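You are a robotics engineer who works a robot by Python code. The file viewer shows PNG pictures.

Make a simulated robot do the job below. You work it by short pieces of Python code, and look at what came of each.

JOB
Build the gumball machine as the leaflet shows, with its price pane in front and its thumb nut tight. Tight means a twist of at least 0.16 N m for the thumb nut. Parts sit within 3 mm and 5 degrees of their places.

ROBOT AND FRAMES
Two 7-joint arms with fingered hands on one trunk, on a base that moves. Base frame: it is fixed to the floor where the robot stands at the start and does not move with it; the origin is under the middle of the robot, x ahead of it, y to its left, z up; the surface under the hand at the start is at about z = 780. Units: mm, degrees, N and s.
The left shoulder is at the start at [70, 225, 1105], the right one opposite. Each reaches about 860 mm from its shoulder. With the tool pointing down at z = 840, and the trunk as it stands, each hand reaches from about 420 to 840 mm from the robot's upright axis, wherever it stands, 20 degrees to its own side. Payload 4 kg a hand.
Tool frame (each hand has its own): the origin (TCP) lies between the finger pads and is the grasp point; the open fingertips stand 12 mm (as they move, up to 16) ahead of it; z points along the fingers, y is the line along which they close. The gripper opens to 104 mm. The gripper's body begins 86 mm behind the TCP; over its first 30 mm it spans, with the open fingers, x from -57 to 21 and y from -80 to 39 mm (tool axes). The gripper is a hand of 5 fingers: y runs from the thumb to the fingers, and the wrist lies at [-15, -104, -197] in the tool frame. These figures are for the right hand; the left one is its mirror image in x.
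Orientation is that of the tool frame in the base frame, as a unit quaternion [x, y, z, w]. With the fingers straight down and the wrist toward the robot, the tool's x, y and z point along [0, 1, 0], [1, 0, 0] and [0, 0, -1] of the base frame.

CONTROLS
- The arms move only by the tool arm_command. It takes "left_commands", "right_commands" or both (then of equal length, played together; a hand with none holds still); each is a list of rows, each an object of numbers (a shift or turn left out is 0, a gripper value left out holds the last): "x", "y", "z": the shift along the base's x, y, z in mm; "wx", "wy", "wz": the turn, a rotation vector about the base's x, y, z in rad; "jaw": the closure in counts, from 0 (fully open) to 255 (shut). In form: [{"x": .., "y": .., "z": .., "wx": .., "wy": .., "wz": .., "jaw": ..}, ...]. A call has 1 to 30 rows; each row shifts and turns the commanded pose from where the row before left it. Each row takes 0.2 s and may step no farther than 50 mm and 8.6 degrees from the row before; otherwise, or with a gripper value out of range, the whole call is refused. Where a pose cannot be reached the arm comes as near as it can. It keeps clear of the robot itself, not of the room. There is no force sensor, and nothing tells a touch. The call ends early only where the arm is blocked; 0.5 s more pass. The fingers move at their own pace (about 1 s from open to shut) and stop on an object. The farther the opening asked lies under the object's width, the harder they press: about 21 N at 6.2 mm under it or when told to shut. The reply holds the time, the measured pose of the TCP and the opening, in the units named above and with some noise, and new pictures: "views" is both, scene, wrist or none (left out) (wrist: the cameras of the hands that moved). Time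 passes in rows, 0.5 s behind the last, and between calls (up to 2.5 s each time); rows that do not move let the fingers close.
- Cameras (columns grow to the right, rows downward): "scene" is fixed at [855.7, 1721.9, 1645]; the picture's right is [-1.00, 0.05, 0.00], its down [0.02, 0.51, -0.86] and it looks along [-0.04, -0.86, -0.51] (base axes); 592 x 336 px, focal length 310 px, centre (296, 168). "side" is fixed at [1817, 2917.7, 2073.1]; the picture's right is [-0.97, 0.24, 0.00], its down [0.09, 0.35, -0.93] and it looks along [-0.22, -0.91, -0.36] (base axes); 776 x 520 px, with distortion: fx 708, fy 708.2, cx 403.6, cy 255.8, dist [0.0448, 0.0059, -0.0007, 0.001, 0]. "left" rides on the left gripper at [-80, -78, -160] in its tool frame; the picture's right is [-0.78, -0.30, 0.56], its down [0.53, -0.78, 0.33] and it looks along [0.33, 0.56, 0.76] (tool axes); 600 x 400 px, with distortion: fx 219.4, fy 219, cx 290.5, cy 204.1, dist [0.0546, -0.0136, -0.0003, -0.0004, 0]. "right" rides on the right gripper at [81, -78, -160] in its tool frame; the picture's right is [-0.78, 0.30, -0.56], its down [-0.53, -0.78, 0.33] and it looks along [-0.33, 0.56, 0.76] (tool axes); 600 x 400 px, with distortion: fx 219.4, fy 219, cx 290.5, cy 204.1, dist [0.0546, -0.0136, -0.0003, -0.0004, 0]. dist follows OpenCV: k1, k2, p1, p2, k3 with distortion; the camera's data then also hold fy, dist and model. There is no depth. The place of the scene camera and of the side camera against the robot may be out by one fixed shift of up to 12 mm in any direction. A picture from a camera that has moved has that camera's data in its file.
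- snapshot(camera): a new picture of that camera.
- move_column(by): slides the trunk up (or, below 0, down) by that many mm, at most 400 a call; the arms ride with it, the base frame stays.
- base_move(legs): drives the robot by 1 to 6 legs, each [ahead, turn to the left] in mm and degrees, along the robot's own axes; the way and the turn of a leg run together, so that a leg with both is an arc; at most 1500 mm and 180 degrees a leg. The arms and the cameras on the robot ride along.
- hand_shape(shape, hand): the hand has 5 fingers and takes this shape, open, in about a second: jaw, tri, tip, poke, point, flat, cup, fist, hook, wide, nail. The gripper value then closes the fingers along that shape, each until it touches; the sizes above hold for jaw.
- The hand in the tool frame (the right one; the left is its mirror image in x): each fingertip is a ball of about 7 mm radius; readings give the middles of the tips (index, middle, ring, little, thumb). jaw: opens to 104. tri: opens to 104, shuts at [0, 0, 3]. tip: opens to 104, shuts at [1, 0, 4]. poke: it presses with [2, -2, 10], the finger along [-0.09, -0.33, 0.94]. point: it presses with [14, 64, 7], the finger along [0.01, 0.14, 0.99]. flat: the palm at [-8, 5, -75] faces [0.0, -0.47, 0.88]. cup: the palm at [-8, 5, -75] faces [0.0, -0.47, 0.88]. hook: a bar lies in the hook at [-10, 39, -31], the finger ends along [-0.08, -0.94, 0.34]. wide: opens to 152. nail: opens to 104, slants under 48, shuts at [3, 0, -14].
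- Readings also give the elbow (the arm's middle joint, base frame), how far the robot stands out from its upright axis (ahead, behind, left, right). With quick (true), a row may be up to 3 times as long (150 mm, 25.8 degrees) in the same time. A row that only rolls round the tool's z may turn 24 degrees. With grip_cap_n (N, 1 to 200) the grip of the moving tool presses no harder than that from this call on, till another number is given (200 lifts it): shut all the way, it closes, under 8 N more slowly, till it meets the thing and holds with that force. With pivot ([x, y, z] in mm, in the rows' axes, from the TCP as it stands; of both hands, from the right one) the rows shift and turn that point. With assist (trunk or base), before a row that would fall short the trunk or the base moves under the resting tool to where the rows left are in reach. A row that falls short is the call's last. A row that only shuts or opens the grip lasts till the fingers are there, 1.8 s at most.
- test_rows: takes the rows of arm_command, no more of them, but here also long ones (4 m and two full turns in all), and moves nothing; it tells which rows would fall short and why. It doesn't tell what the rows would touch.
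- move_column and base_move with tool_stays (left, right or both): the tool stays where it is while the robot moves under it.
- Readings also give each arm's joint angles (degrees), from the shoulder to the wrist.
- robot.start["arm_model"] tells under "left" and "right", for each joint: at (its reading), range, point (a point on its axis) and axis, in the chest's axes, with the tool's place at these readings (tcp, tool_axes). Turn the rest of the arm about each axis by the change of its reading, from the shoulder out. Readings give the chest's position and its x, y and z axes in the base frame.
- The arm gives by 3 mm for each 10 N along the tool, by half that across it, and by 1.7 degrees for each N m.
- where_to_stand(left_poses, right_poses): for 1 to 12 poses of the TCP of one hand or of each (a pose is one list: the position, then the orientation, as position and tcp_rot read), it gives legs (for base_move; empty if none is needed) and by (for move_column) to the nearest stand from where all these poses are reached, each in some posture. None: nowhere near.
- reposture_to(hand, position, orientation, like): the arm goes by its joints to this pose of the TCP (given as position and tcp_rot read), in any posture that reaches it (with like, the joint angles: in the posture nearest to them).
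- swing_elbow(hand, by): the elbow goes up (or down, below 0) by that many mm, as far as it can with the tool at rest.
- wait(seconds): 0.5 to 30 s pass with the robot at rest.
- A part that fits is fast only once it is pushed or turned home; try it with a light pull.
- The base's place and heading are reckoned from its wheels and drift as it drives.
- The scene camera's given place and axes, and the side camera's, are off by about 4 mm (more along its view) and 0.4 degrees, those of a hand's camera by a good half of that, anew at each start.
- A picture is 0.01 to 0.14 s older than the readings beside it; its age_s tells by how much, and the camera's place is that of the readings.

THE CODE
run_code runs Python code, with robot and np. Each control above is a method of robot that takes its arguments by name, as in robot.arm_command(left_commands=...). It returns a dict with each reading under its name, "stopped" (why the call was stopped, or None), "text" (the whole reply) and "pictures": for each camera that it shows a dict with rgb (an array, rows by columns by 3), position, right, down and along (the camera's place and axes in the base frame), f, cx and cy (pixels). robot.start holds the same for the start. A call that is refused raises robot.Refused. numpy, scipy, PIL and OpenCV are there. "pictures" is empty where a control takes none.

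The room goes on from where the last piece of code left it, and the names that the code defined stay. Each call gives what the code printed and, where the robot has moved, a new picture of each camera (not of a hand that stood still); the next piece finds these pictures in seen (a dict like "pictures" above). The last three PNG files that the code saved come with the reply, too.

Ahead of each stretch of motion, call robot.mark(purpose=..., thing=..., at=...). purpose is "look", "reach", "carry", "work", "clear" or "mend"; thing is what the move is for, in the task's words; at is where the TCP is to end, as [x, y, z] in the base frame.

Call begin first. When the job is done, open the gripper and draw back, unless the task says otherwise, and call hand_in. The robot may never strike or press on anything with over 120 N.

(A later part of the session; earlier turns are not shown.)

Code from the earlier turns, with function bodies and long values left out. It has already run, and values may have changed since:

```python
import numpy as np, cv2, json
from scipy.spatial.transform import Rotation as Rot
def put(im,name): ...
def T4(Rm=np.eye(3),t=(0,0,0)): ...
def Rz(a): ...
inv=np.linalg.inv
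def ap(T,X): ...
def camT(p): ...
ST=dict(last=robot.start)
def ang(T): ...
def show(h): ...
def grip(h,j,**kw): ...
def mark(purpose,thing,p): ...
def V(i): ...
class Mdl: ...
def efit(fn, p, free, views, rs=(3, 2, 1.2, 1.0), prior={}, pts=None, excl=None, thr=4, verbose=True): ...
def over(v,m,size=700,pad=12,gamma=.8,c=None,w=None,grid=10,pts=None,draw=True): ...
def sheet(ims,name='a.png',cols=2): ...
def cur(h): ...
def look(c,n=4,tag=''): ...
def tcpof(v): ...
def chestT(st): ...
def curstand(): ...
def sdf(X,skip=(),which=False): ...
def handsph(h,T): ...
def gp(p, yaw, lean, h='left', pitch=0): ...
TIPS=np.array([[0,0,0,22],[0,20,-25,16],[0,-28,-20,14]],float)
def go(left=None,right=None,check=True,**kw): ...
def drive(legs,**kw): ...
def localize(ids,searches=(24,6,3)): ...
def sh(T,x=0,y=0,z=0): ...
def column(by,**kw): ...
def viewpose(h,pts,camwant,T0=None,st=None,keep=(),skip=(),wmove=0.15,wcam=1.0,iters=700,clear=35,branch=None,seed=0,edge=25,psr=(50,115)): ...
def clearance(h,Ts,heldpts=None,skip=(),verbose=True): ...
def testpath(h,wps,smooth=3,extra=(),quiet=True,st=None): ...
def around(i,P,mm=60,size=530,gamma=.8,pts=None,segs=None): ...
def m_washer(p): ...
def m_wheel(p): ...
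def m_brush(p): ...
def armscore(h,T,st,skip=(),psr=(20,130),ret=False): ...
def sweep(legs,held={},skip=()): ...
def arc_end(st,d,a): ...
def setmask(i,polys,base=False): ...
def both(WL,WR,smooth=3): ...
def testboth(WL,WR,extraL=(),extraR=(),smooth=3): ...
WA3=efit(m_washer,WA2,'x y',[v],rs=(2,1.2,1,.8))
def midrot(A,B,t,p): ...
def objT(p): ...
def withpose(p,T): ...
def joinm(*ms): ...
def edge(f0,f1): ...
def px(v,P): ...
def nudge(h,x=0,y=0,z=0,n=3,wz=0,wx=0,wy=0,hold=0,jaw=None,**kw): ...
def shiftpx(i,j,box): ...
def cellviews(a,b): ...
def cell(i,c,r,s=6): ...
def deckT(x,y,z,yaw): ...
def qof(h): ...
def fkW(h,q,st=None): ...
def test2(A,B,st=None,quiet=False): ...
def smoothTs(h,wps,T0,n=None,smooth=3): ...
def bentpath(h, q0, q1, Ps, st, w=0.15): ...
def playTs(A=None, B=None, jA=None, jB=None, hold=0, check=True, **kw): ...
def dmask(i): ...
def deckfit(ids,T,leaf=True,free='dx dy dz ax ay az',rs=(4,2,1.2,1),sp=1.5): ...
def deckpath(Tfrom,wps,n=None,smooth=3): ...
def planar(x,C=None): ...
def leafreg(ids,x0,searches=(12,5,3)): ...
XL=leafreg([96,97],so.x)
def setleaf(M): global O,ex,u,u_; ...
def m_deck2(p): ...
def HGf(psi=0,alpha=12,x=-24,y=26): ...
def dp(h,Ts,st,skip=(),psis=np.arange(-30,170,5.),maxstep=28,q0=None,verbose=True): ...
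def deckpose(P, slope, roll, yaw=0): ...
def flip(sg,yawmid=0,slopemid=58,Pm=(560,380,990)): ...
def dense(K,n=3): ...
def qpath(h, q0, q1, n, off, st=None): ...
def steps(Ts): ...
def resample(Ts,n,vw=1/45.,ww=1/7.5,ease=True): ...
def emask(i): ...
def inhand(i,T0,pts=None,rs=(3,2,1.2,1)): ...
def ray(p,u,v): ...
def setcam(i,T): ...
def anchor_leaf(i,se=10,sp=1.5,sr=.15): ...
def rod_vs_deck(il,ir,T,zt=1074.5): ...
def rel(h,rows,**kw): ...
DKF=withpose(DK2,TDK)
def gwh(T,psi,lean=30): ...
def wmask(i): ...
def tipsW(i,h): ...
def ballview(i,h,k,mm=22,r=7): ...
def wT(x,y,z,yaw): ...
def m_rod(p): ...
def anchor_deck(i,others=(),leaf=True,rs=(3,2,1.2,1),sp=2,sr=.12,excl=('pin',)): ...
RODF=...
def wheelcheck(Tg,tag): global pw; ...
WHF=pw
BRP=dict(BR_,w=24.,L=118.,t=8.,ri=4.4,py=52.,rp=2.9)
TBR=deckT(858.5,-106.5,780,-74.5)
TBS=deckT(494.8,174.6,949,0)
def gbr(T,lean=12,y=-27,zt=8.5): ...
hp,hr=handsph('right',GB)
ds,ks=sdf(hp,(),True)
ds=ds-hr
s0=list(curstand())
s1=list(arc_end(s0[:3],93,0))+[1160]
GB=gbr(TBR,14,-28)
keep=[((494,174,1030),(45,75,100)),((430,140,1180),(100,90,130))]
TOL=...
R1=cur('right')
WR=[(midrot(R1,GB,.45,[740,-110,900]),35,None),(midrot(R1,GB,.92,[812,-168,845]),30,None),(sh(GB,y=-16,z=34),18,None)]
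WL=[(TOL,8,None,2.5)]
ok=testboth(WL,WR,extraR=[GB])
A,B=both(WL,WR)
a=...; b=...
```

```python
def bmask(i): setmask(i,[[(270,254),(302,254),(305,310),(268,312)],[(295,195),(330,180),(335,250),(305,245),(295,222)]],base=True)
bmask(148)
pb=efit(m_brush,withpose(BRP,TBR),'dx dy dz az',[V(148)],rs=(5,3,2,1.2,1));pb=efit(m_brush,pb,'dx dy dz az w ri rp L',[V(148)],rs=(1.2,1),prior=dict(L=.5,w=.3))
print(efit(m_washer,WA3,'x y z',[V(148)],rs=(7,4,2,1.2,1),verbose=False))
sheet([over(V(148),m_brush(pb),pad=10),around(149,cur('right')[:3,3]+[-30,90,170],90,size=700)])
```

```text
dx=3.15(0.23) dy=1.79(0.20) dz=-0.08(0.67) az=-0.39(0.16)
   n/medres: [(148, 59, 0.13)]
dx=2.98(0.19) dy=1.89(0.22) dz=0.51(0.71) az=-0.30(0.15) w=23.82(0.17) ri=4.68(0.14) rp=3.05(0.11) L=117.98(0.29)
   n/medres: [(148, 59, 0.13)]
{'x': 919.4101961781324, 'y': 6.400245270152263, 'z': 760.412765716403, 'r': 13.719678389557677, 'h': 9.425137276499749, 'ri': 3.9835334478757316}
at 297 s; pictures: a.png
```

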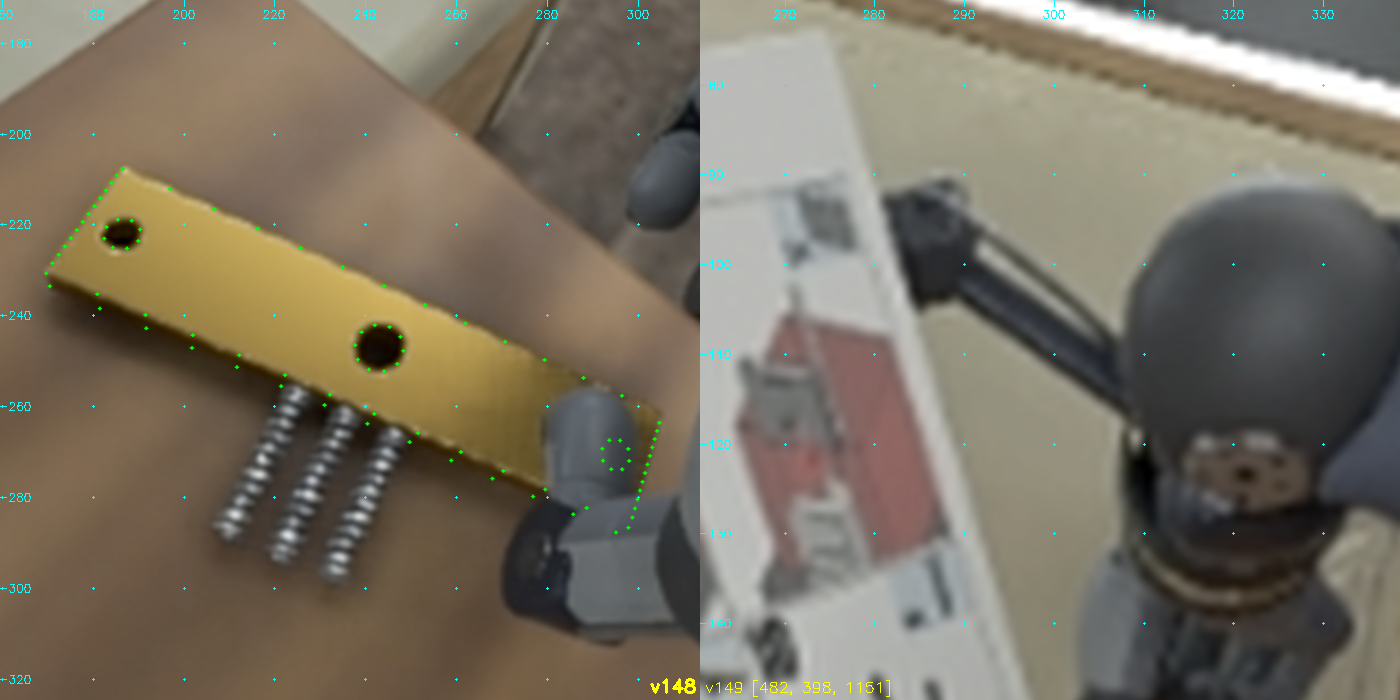

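```python
BRP.update(ri=4.7,rp=3.05);TB1=deckT(*objT(pb)[:2,3],780.2,Rot.from_matrix(objT(pb)[:3,:3]).as_euler('ZYX',degrees=True)[0])
tg=gbr(TB1,14,-28,zt=7);print(tg[:3,3]-cur('right')[:3,3])
mark('reach','brush bar',tg)
go(right=[(sh(tg,y=-1,z=16),11,None),(tg,5,None)],smooth=2)
print(ST['last']['right_fingertips'])
a=look('right',4,'brush nails down');ia=a['id'];setmask(ia,[[(278,254),(302,254),(305,310),(268,312)],[(295,195),(330,180),(335,250),(305,245),(295,222)]],base=True)
pb2=efit(m_brush,withpose(BRP,TB1),'dx dy dz az',[V(ia)],rs=(4,2,1.2,1))
print('tips in bar frame',ap(inv(objT(pb2))@tcpof(V(ia)),np.array(ST['last']['right_fingertips'])))
put(over(V(ia),m_brush(pb2),pad=20,size=900),'a.png')
```

```text
[  4.6  16.8 -34.9]
right W [ 835.8 -110.9  773.5] ypr [-74.8   0.2  14. ] w 34.8 q [52.9, 13.6, -43.4, 50.6, 1.3, -90.5, 113.1] elbow [ 484.5 -187.8  974.4]
   err [-0.2  0.7  0.8] [-0.2 -0.1 -0.1] rows 7
[[2.6, 25.4, -14.0], [-9.4, -4.3, -47.0], [-25.2, -6.6, -55.0], [-36.3, -8.6, -61.6], [1.5, -25.4, -14.8]]
view 150 right brush nails down
dx=0.19(0.18) dy=-0.29(0.21) dz=-0.54(0.48) az=0.27(0.19)
   n/medres: [(150, 56, 0.18)]
tips in bar frame [[ 24.2 -27.5   8.1]
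 [ -5.7 -47.   37.1]
 [ -8.1 -64.2  41.1]
 [-10.2 -76.6  44.8]
 [-26.6 -28.5   8.5]]
at 298 s; pictures: scene, right, side, a.png
```

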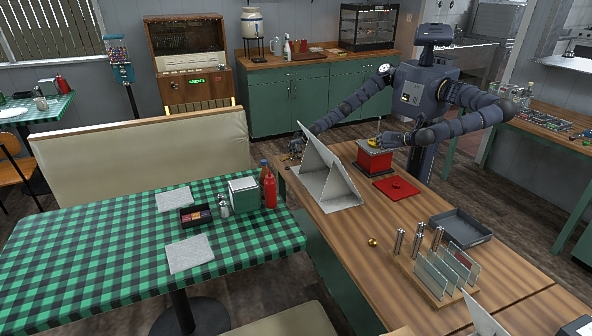

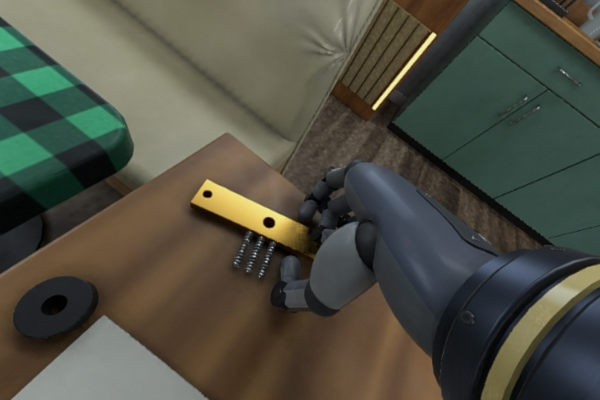

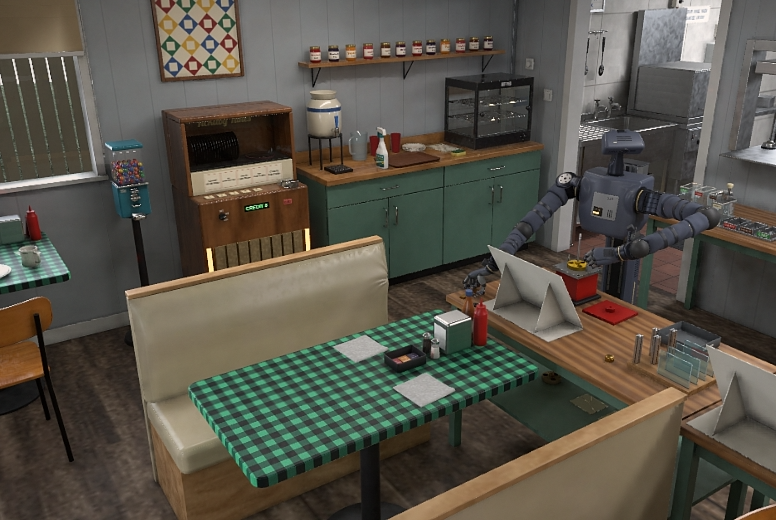

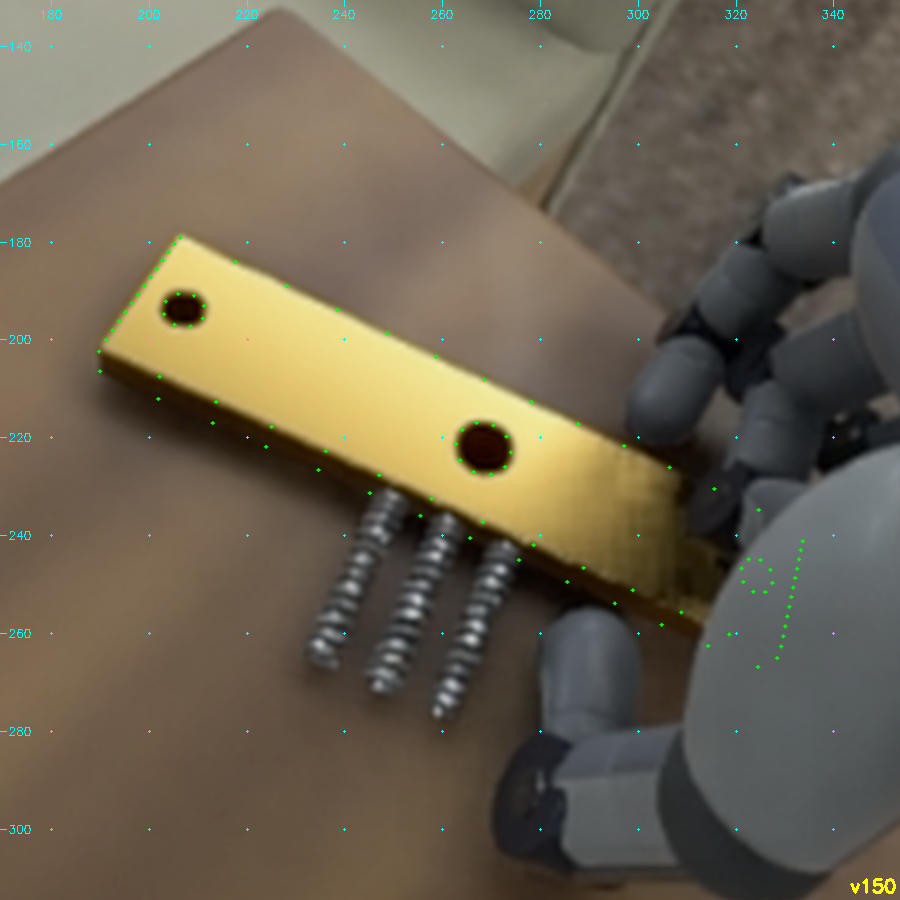

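```python
rel('right',[(.3,-.9,-1.6)])
grip('right',255,grip_cap_n=9)
a=look('right',4,'brush gripped');ia=a['id']
def bmask(i): setmask(i,[[(280,243),(302,243),(305,310),(268,312)],[(295,195),(330,180),(335,250),(305,250),(293,230)]],base=True)
def brushin(i,Tg,free='dx dy dz ax ay az',prior={}):
    bmask(i);p=efit(m_brush,withpose(BRP,Tg),free,[V(i)],rs=(4,2,1.2,1),prior=prior);T=objT(p)
    print('   ypr',Rot.from_matrix(T[:3,:3]).as_euler('ZYX',degrees=True),T[:3,3],'tips',ap(inv(T)@tcpof(V(i)),np.array(ST['last']['right_fingertips'])[[0,4]]).round(1).tolist());return p,T
pb3,TB3=brushin(ia,objT(pb2),prior=dict(ax=1,ay=1))
put(over(V(ia),m_brush(pb3),pad=20,size=900),'a.png')
```

```text
right W [ 836.1 -111.3  773.7] ypr [-74.8   0.2  14.1] w 35.1 q [52.8, 13.7, -43.4, 50.6, 1.3, -90.3, 113.0] elbow [ 484.1 -187.8  976.6]
right W [ 836.4 -111.   773.2] ypr [-74.8   0.1  14.1] w 25.3 q [52.8, 13.7, -43.4, 50.5, 1.3, -90.2, 113.0] elbow [ 483.9 -185.6  977.4]
   tips [[2.7, 16.5, -13.7], [-9.4, -4.3, -47.0], [-25.2, -6.6, -55.0], [-36.3, -8.6, -61.6], [1.7, -20.9, -14.4]]
view 151 right brush gripped
dx=-0.21(0.20) dy=1.55(0.34) dz=0.02(0.70) ax=1.36(0.73) ay=0.05(0.71) az=-1.53(0.36)
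   n/medres: [(151, 52, 0.1)]
   ypr [-76.1   1.3   0.3] [ 861.4 -103.4  779.7] tips [[17.7, -26.5, 8.1], [-19.7, -28.4, 7.6]]
at 300 s; pictures: scene, right, side, a.png
```

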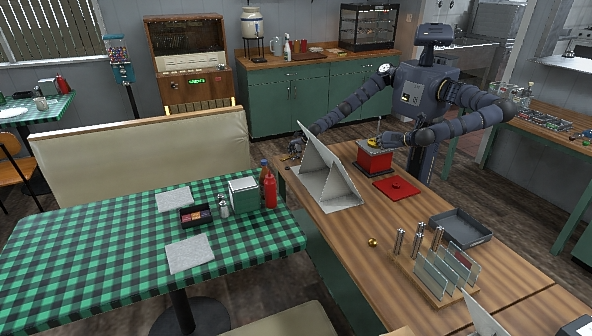

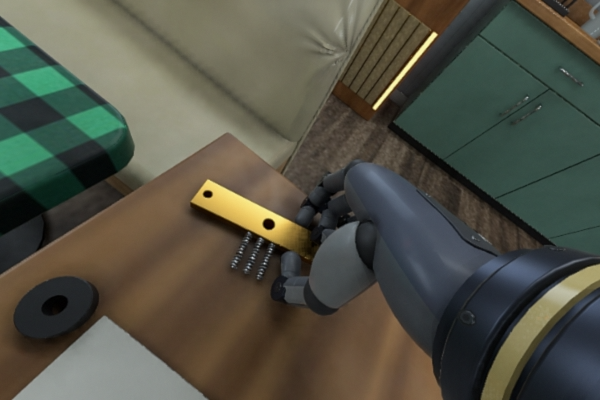

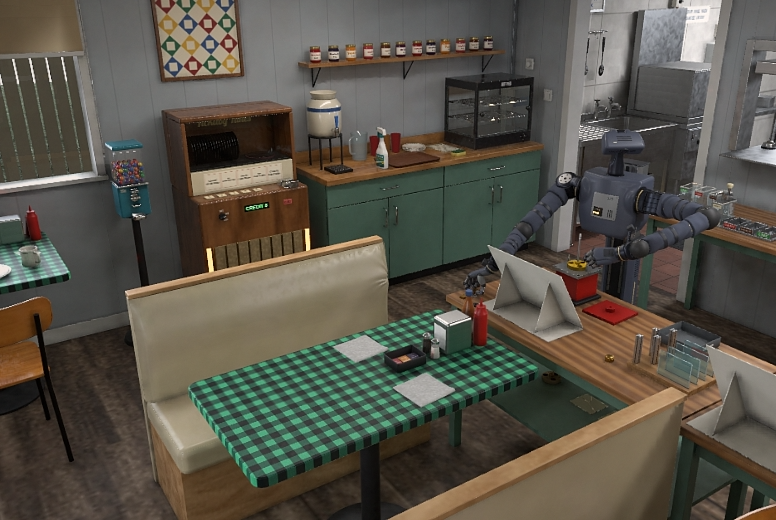

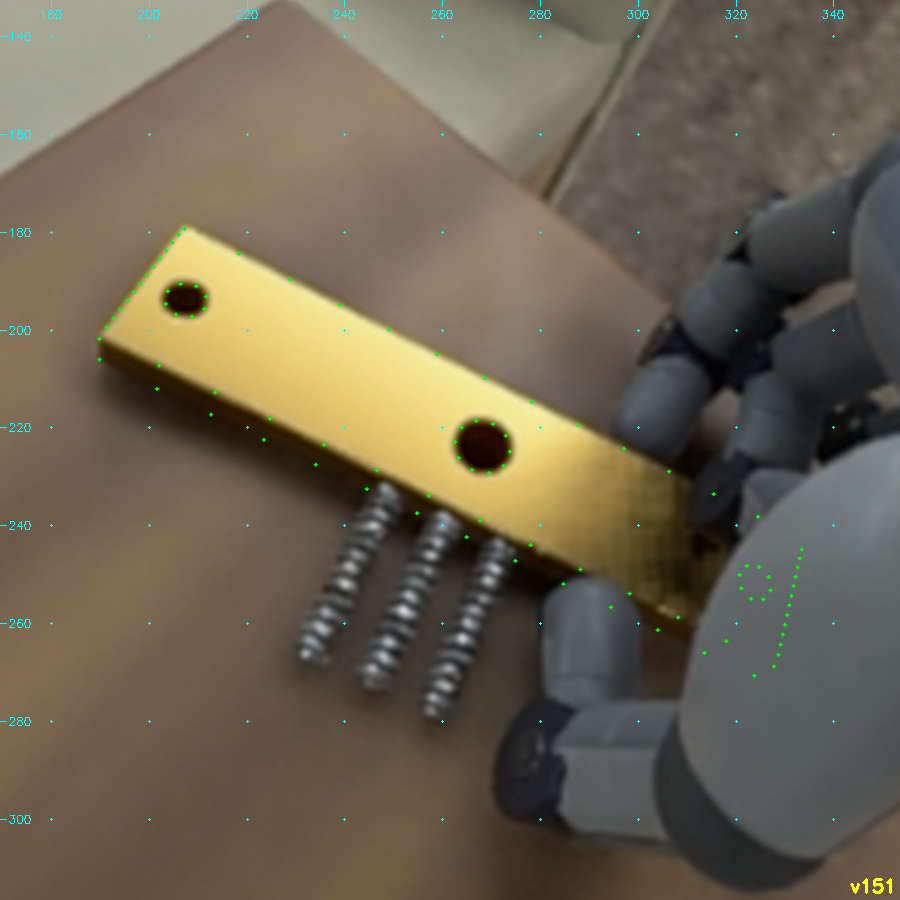

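```python
mark('carry','brush bar',gbr(TBS,14,-28))
r=rel('right',[(0,0,0,255),(0,0,1),(0,0,1),(0,0,3),(0,0,6),(0,0,6),(0,0,0)],grip_cap_n=11);print(r['right_fingertips'])
a=look('right',4,'brush lifted');ia=a['id']
HBR=inv(tcpof(V(151)))@TB3
pb4,TB4=brushin(ia,tcpof(V(ia))@HBR)
put(over(V(ia),m_brush(pb4),pad=30,size=900),'a.png')
```

```text
right W [ 836.3 -111.5  787.2] ypr [-74.9  -0.1  13.7] w 17.5 q [53.4, 14.2, -42.7, 52.6, 1.7, -92.6, 111.8] elbow [ 484.7 -189.9  976.5]
[[3.0, 15.6, -13.2], [-9.0, -1.6, -57.9], [-25.1, -3.2, -65.5], [-37.7, -5.3, -70.2], [3.1, -18.1, -14.9]]
view 152 right brush lifted
dx=0.10(0.31) dy=-2.35(0.91) dz=-5.96(2.00) ax=-9.99(1.89) ay=5.18(1.54) az=-3.22(0.97)
   n/medres: [(152, 42, 0.23)]
   ypr [-78.6  -6.9  -7.6] [ 861.5 -106.3  787.5] tips [[17.2, -26.2, 7.8], [-16.0, -29.4, 13.2]]
at 302 s; pictures: scene, right, side, a.png
```

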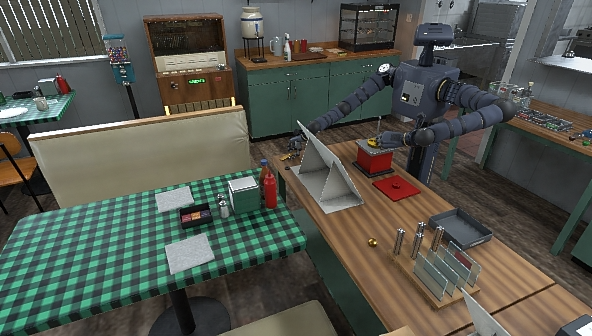

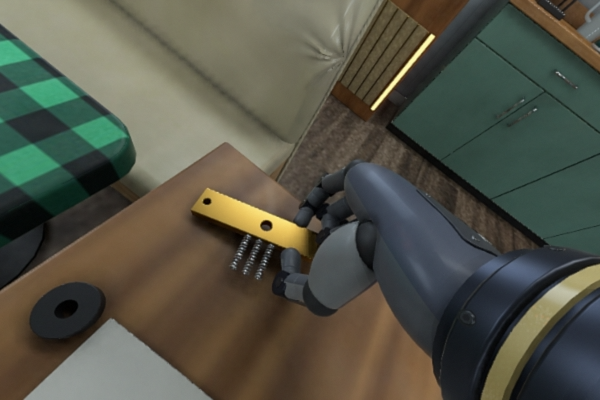

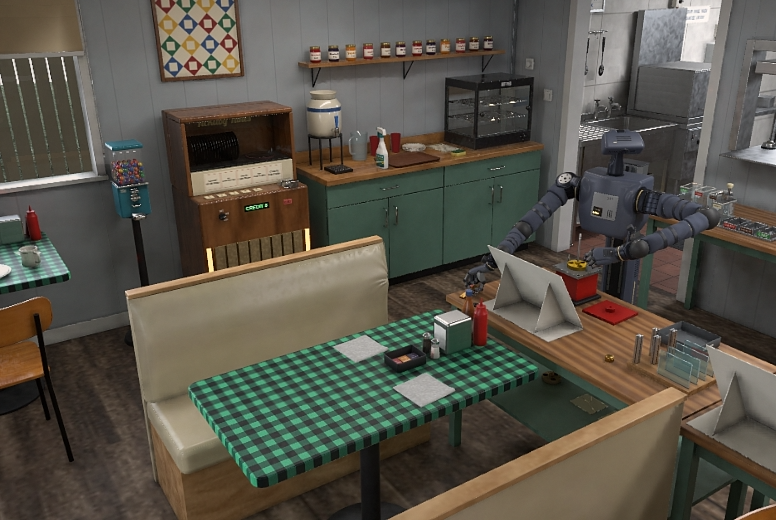

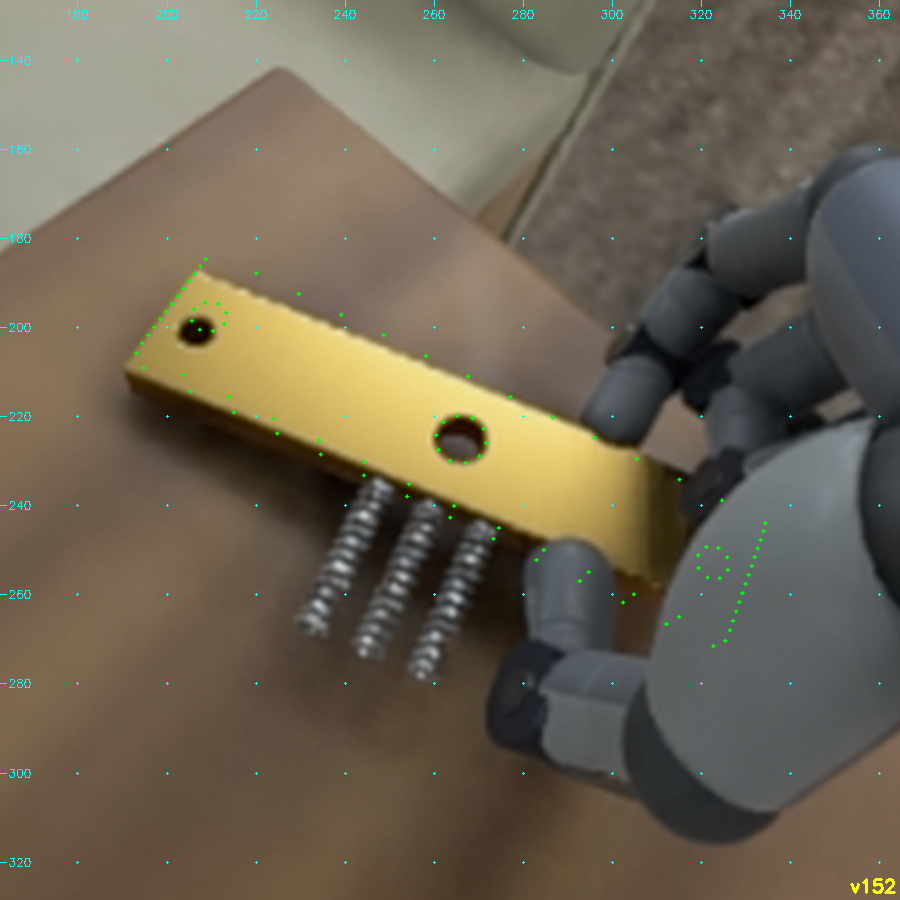

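```python
R=cur('right');Pp=ap(R,[2.9,-1,-14]);print(Pp)
def dragT(P,dyaw): return T4(t=P)@T4(Rz(dyaw))@T4(t=-Pp)@R
W=[(dragT(Pp+[-12,-2,-7],0),7,None),(dragT([720,-108,Pp[2]-8],10),22,None),(dragT([665,-104,Pp[2]-8],20),20,None)]
def gbt(T,lean=2,y=-35,zt=12.3): return T@gp([0,y,zt],0,lean,'right')
TBn=T4(t=[665,-104,780])@T4(Rz(-56))@T4(t=(0,28,0))
ok,Ts=testpath('right',W,extra=[gbt(TBn),sh(gbt(TBn),z=100),sh(gbt(TBS),z=140,x=40,y=-80),sh(gbt(TBS),z=135),gbt(TBS)],quiet=False);clearance('right',Ts+[gbt(TBn),gbt(TBS)])
if ok:
    mark('mend','brush bar',W[-1][0])
    go(right=W);print(ST['last']['right_fingertips'])
    a=look('right',4,'brush dragged');ia=a['id']
    put(over(V(ia),m_brush(withpose(BRP,TBn)),pad=30,size=900),'a.png')
```

```text
[ 835.6 -110.7  801.5]
right every row is in reach
hand [14, 14, 12, 7, -5, -10, 1, 19, 19, 19, 19, 19, 19, 39, 12]
held [0, 0, 0, 0, 0, 0, 0, 0, 0, 0, 0, 0, 0, 0, 0]
right W [ 665.2 -106.   779.1] ypr [-55.   -0.2  13.7] w 17.6 q [29.4, 33.7, -46.0, 106.6, 4.9, -103.8, 110.9] elbow [ 393.8 -316.1  918.4]
   err [-0.8 -1.5 -0.1] [ 0.1  0.1 -0. ] rows 12
[[3.0, 15.6, -13.2], [-9.0, -1.6, -57.9], [-24.7, -4.7, -64.2], [-37.7, -5.3, -70.2], [3.1, -18.1, -14.9]]
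view 153 right brush dragged
at 305 s; pictures: scene, right, side, a.png
```

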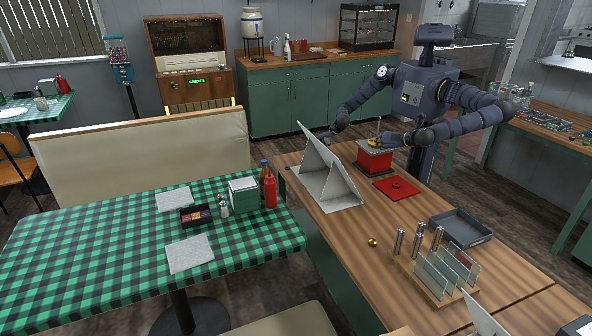

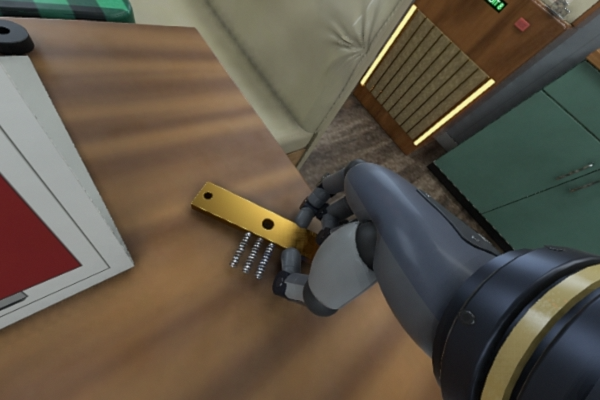

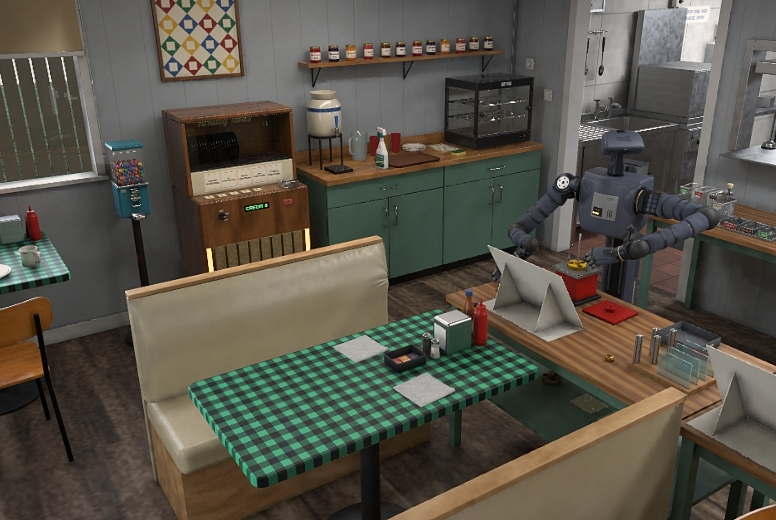

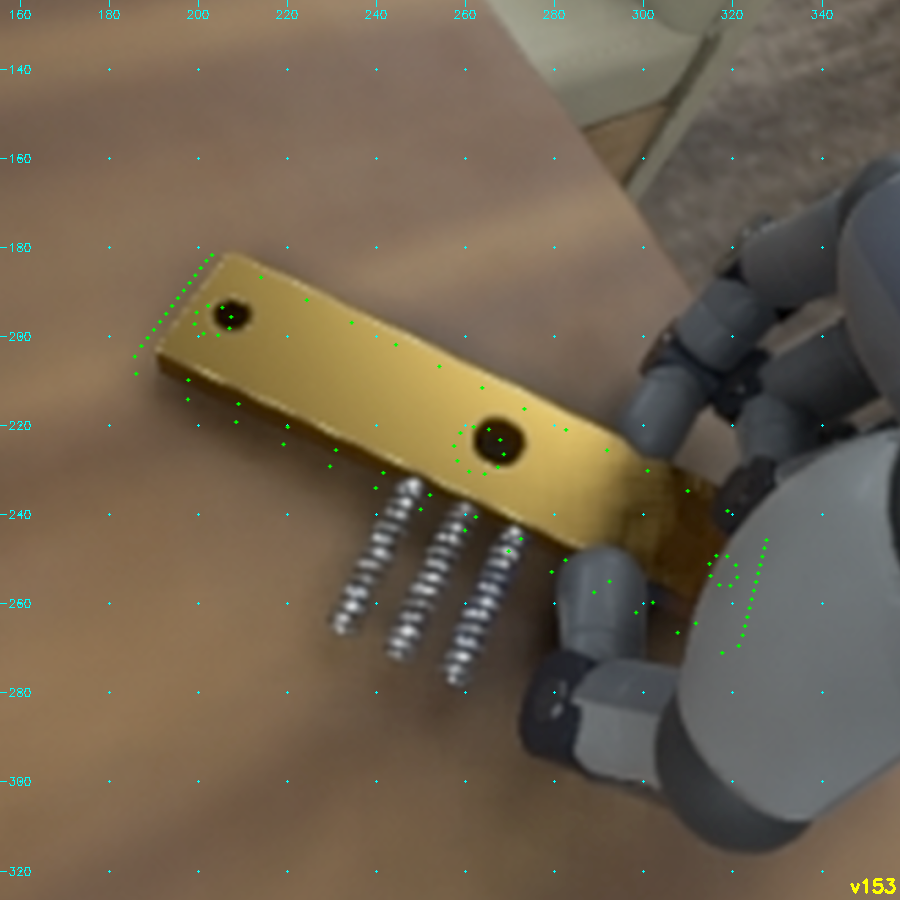

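```python
import inspect,time
names=[k for k,v in globals().items() if inspect.isfunction(v) and v.__module__ in ('__main__',None,'builtins') or (inspect.isfunction(v) and v.__globals__ is globals())]
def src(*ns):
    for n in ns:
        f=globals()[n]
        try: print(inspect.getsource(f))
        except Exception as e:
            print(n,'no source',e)
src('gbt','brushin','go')
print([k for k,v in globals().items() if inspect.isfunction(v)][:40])
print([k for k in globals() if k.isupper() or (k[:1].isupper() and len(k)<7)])
```

```text
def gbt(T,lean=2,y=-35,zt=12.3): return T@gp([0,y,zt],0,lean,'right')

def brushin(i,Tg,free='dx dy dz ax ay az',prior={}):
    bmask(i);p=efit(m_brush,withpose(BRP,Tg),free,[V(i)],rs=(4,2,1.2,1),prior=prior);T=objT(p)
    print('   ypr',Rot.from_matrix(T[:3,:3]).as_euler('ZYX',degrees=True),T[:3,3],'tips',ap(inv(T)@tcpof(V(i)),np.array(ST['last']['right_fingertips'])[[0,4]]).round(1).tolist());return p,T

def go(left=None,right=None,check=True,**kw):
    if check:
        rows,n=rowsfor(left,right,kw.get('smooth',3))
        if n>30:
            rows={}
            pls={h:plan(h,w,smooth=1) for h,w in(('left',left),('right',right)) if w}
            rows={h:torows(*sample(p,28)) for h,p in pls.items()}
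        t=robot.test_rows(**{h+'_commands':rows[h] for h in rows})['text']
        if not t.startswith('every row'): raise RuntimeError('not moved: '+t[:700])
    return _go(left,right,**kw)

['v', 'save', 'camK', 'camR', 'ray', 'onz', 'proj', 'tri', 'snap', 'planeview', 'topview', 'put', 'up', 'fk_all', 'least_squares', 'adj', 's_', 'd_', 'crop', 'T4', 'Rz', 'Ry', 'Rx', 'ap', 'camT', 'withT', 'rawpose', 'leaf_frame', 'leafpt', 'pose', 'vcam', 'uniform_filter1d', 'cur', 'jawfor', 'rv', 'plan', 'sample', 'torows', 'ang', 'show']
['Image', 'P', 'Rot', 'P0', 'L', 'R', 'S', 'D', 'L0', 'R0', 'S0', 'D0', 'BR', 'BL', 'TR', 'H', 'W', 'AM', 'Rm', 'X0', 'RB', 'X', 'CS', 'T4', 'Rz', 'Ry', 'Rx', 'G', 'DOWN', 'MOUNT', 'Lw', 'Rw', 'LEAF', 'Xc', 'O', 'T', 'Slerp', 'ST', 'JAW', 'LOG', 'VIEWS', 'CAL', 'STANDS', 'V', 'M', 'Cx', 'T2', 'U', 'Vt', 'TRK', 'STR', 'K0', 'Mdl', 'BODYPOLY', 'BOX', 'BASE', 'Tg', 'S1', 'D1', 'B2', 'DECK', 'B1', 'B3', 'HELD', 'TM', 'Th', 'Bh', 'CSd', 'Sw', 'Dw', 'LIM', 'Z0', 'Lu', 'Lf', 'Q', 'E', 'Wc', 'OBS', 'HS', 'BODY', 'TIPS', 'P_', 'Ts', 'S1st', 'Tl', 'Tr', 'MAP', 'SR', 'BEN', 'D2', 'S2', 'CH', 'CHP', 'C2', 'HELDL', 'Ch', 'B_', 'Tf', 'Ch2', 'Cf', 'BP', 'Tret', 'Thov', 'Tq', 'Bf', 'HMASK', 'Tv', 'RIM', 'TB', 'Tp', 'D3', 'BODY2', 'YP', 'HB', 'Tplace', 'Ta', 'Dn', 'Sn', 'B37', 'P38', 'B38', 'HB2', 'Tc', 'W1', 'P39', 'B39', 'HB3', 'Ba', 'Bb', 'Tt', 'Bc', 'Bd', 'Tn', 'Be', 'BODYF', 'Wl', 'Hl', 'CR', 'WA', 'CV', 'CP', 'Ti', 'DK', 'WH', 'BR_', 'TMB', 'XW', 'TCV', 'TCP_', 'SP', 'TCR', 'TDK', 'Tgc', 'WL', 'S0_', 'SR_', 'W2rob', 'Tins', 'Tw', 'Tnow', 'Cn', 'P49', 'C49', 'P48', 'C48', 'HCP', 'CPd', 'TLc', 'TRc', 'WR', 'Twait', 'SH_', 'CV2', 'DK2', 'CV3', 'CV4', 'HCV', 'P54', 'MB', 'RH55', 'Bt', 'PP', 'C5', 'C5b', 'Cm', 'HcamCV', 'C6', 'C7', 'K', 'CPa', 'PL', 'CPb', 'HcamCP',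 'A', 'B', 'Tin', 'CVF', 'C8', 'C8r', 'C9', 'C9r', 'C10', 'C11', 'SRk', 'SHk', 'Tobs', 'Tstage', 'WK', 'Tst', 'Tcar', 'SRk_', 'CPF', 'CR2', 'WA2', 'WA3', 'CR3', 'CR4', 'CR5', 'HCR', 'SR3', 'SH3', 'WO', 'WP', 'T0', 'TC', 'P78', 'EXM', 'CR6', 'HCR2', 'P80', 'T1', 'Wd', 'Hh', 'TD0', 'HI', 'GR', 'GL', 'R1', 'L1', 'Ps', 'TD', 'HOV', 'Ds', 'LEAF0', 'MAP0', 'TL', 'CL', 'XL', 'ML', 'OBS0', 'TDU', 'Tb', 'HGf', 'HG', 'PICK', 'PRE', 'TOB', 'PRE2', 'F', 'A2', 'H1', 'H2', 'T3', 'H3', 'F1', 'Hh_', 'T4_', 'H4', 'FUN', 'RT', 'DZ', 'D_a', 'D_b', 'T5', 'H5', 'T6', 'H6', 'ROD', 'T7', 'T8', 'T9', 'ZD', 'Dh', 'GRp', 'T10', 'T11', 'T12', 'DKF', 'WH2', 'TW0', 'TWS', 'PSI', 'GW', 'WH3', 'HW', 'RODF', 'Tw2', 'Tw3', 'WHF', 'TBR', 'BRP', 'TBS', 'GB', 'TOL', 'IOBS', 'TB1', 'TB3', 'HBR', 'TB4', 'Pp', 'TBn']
at 305 s; pictures: none, as the robot has not moved
```

```python
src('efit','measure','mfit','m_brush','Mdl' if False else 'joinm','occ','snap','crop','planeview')
print(BRP);print(RODF);print(DKF);print(WHF)
print([k for k in dir(Mdl) if not k.startswith('_')])
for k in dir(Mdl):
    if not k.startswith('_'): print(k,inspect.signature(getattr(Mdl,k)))
vl=look('left',4,'resume');vr=look('right',4,'resume')
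put(np.vstack([vl['rgb'],vr['rgb']]).astype(np.uint8),'a.png')
```

```text
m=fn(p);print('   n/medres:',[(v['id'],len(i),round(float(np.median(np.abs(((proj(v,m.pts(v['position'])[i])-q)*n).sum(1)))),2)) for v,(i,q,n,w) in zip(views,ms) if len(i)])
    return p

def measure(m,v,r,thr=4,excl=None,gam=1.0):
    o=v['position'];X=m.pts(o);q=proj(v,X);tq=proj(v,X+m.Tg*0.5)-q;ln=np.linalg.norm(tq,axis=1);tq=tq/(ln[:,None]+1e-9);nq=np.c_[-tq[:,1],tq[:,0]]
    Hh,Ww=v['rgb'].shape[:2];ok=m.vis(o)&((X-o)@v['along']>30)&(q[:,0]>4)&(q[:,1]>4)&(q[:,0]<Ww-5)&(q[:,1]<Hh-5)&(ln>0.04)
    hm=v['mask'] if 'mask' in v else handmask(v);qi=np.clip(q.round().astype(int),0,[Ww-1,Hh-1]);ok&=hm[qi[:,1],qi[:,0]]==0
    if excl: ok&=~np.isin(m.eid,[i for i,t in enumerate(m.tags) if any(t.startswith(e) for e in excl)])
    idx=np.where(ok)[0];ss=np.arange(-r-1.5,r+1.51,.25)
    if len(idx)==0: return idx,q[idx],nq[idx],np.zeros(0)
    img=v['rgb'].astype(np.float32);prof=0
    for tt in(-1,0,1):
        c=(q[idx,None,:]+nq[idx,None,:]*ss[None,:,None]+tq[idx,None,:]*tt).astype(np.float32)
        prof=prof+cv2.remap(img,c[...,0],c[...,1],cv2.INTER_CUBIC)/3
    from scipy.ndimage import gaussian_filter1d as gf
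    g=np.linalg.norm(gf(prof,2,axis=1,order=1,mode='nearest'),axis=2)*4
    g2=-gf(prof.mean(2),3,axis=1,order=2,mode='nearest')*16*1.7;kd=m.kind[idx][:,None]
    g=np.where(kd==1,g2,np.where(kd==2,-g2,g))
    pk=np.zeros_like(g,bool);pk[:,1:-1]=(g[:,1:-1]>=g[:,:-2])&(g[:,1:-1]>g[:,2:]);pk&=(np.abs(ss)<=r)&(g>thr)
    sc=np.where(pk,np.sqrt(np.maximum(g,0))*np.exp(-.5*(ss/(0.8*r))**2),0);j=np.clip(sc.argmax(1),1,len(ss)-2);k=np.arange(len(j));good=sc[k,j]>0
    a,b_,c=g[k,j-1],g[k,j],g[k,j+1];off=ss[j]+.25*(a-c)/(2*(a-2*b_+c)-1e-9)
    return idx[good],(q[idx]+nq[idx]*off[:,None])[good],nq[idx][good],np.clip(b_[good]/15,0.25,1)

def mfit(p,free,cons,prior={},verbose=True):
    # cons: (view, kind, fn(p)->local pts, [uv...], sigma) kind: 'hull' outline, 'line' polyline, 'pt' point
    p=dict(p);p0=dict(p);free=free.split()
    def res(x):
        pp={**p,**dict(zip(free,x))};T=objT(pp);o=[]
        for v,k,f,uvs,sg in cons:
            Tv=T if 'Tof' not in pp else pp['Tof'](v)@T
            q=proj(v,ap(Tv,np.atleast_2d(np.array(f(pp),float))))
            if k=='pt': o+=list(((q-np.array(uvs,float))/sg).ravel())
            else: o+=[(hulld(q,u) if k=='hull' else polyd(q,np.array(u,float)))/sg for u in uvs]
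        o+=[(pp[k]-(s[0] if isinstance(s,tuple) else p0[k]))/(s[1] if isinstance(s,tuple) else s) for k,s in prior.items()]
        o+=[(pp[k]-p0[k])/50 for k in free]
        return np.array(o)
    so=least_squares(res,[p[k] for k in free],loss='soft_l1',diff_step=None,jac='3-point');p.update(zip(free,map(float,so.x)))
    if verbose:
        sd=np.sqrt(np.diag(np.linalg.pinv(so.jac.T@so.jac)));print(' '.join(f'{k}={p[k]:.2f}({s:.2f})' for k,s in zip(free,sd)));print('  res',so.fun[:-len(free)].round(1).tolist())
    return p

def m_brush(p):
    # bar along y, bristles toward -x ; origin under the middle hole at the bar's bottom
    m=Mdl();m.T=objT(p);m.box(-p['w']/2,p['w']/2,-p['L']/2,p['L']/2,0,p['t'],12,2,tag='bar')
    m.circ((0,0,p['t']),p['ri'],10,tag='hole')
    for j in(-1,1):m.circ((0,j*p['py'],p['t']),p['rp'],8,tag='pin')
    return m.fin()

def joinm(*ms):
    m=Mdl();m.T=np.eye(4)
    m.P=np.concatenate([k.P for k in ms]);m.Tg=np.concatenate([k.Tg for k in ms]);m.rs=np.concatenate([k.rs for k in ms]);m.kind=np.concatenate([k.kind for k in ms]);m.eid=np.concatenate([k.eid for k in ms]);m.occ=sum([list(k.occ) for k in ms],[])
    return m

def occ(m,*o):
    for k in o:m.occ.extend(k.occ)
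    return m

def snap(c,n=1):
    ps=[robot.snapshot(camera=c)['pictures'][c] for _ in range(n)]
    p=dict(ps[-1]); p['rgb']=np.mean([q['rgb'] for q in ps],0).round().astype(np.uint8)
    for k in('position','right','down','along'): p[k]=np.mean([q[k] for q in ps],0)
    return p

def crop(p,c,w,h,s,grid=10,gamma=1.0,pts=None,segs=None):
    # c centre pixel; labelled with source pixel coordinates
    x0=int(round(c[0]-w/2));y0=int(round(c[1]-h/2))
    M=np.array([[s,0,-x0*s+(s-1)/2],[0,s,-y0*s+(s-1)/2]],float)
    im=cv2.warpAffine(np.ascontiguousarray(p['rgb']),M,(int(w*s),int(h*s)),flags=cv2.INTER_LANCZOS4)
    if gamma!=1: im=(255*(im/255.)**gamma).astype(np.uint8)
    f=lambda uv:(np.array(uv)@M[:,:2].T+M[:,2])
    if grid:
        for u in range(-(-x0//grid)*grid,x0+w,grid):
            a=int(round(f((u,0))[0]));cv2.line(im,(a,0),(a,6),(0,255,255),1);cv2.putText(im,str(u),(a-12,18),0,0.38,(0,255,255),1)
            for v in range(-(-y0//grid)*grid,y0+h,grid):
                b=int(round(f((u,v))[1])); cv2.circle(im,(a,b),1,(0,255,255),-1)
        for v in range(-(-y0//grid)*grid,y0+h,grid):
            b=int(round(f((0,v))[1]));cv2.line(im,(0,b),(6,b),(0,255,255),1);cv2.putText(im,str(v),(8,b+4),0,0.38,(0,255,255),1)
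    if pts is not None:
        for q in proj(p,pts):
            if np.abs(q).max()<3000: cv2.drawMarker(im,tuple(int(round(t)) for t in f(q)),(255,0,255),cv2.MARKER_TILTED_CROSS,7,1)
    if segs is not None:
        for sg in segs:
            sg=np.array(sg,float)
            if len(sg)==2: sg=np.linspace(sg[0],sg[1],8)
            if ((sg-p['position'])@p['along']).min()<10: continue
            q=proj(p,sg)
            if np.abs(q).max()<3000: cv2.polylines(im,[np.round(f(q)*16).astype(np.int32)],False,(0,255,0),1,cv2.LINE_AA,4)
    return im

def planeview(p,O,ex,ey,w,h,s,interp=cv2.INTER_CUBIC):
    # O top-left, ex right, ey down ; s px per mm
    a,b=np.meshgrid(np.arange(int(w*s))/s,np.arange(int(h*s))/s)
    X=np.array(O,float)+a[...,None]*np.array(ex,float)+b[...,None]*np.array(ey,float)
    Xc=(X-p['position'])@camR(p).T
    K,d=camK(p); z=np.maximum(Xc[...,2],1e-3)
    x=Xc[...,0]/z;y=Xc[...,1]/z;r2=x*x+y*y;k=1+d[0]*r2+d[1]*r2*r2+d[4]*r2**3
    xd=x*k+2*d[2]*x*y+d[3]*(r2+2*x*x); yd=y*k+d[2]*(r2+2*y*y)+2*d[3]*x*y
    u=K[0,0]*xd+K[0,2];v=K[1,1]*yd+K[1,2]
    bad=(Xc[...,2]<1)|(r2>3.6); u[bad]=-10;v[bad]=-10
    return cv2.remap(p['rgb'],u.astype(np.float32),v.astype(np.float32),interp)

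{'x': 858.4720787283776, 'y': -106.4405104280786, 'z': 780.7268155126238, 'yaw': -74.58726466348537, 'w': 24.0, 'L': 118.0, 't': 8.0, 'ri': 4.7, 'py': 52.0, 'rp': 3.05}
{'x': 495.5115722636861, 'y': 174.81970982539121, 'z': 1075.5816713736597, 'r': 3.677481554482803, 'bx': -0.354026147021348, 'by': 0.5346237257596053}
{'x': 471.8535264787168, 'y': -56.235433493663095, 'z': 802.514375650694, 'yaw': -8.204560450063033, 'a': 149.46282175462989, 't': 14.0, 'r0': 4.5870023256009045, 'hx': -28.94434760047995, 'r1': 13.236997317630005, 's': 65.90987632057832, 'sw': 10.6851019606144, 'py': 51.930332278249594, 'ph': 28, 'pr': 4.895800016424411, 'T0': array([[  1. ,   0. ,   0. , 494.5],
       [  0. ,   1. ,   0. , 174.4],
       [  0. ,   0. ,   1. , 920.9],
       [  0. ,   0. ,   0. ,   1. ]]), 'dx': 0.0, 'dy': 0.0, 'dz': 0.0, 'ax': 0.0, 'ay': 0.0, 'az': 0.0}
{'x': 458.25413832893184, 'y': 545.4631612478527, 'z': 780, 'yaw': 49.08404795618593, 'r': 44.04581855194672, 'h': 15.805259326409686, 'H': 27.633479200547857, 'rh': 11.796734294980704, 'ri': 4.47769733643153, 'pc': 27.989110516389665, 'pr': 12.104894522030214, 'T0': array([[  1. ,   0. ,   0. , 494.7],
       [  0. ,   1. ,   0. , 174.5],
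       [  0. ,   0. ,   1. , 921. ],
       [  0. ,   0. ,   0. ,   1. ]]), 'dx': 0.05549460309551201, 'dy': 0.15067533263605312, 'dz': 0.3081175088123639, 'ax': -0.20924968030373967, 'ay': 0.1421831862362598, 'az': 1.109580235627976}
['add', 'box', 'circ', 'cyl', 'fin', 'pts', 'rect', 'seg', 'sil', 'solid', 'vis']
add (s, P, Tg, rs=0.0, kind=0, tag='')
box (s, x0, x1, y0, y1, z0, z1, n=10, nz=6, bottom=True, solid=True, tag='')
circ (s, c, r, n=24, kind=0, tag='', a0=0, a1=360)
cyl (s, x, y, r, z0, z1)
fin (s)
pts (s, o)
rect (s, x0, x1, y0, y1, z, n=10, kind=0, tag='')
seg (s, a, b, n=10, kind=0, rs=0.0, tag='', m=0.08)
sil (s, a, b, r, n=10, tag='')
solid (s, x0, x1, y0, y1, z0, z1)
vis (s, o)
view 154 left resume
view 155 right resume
at 305 s; pictures: a.png
```

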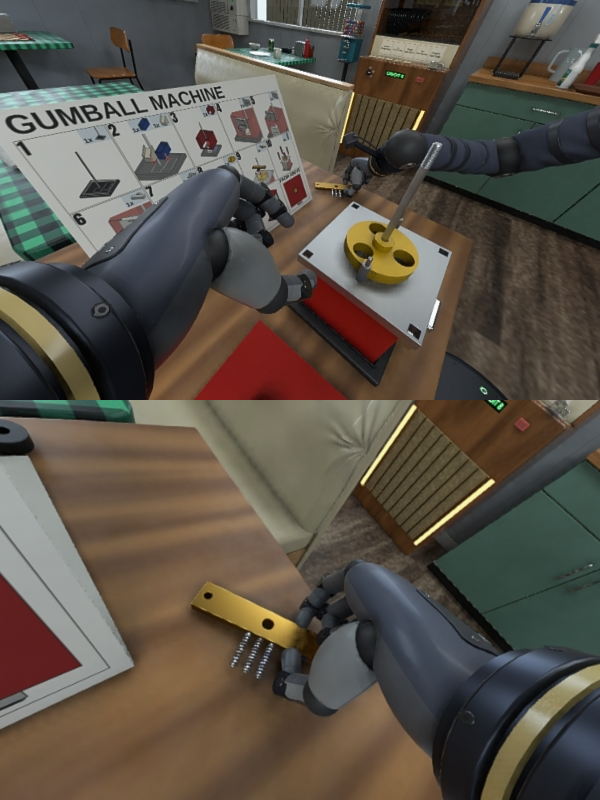

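```python
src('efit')
print(camT(V(154))[:3,3],camT(V(149))[:3,3])
setcam(154,camT(V(149)))
print('leaf 149');x1=leafreg([149],XL)
print('leaf 154');x2=leafreg([154],XL)
print(XL)
pB,TBm=brushin(155,TBn)
sheet([over(V(155),m_brush(pB),size=700),around(154,TBm[:3,3],90,size=700)])
```

```text
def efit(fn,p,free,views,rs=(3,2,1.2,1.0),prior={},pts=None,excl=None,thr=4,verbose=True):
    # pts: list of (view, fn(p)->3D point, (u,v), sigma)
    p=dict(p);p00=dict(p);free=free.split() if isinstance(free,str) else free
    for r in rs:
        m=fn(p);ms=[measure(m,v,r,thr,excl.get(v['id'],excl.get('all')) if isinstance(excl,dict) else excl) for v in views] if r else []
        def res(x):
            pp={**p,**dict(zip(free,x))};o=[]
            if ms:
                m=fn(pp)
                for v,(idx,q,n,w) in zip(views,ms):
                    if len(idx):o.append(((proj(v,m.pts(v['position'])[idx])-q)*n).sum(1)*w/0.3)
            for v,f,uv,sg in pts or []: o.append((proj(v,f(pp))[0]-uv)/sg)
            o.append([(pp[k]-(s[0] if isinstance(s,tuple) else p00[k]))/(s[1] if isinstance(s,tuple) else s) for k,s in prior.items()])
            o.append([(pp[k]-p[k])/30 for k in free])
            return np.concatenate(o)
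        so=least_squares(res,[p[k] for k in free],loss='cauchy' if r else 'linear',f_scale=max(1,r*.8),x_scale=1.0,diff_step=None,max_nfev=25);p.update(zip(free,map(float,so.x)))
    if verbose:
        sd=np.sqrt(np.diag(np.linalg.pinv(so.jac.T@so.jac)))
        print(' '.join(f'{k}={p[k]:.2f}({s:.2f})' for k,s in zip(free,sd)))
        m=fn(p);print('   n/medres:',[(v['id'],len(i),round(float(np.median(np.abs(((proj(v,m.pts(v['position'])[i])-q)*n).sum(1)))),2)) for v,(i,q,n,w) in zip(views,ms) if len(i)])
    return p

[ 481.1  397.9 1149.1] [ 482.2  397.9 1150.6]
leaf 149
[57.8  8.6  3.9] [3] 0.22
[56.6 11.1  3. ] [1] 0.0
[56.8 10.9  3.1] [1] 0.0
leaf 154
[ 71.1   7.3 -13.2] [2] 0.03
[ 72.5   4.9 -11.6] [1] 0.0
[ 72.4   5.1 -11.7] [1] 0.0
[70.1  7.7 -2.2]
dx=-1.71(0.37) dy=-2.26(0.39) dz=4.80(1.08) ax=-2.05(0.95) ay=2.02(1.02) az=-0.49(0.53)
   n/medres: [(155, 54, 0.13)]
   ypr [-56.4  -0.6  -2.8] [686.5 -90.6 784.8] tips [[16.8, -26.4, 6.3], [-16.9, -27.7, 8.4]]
at 305 s; pictures: a.png
```

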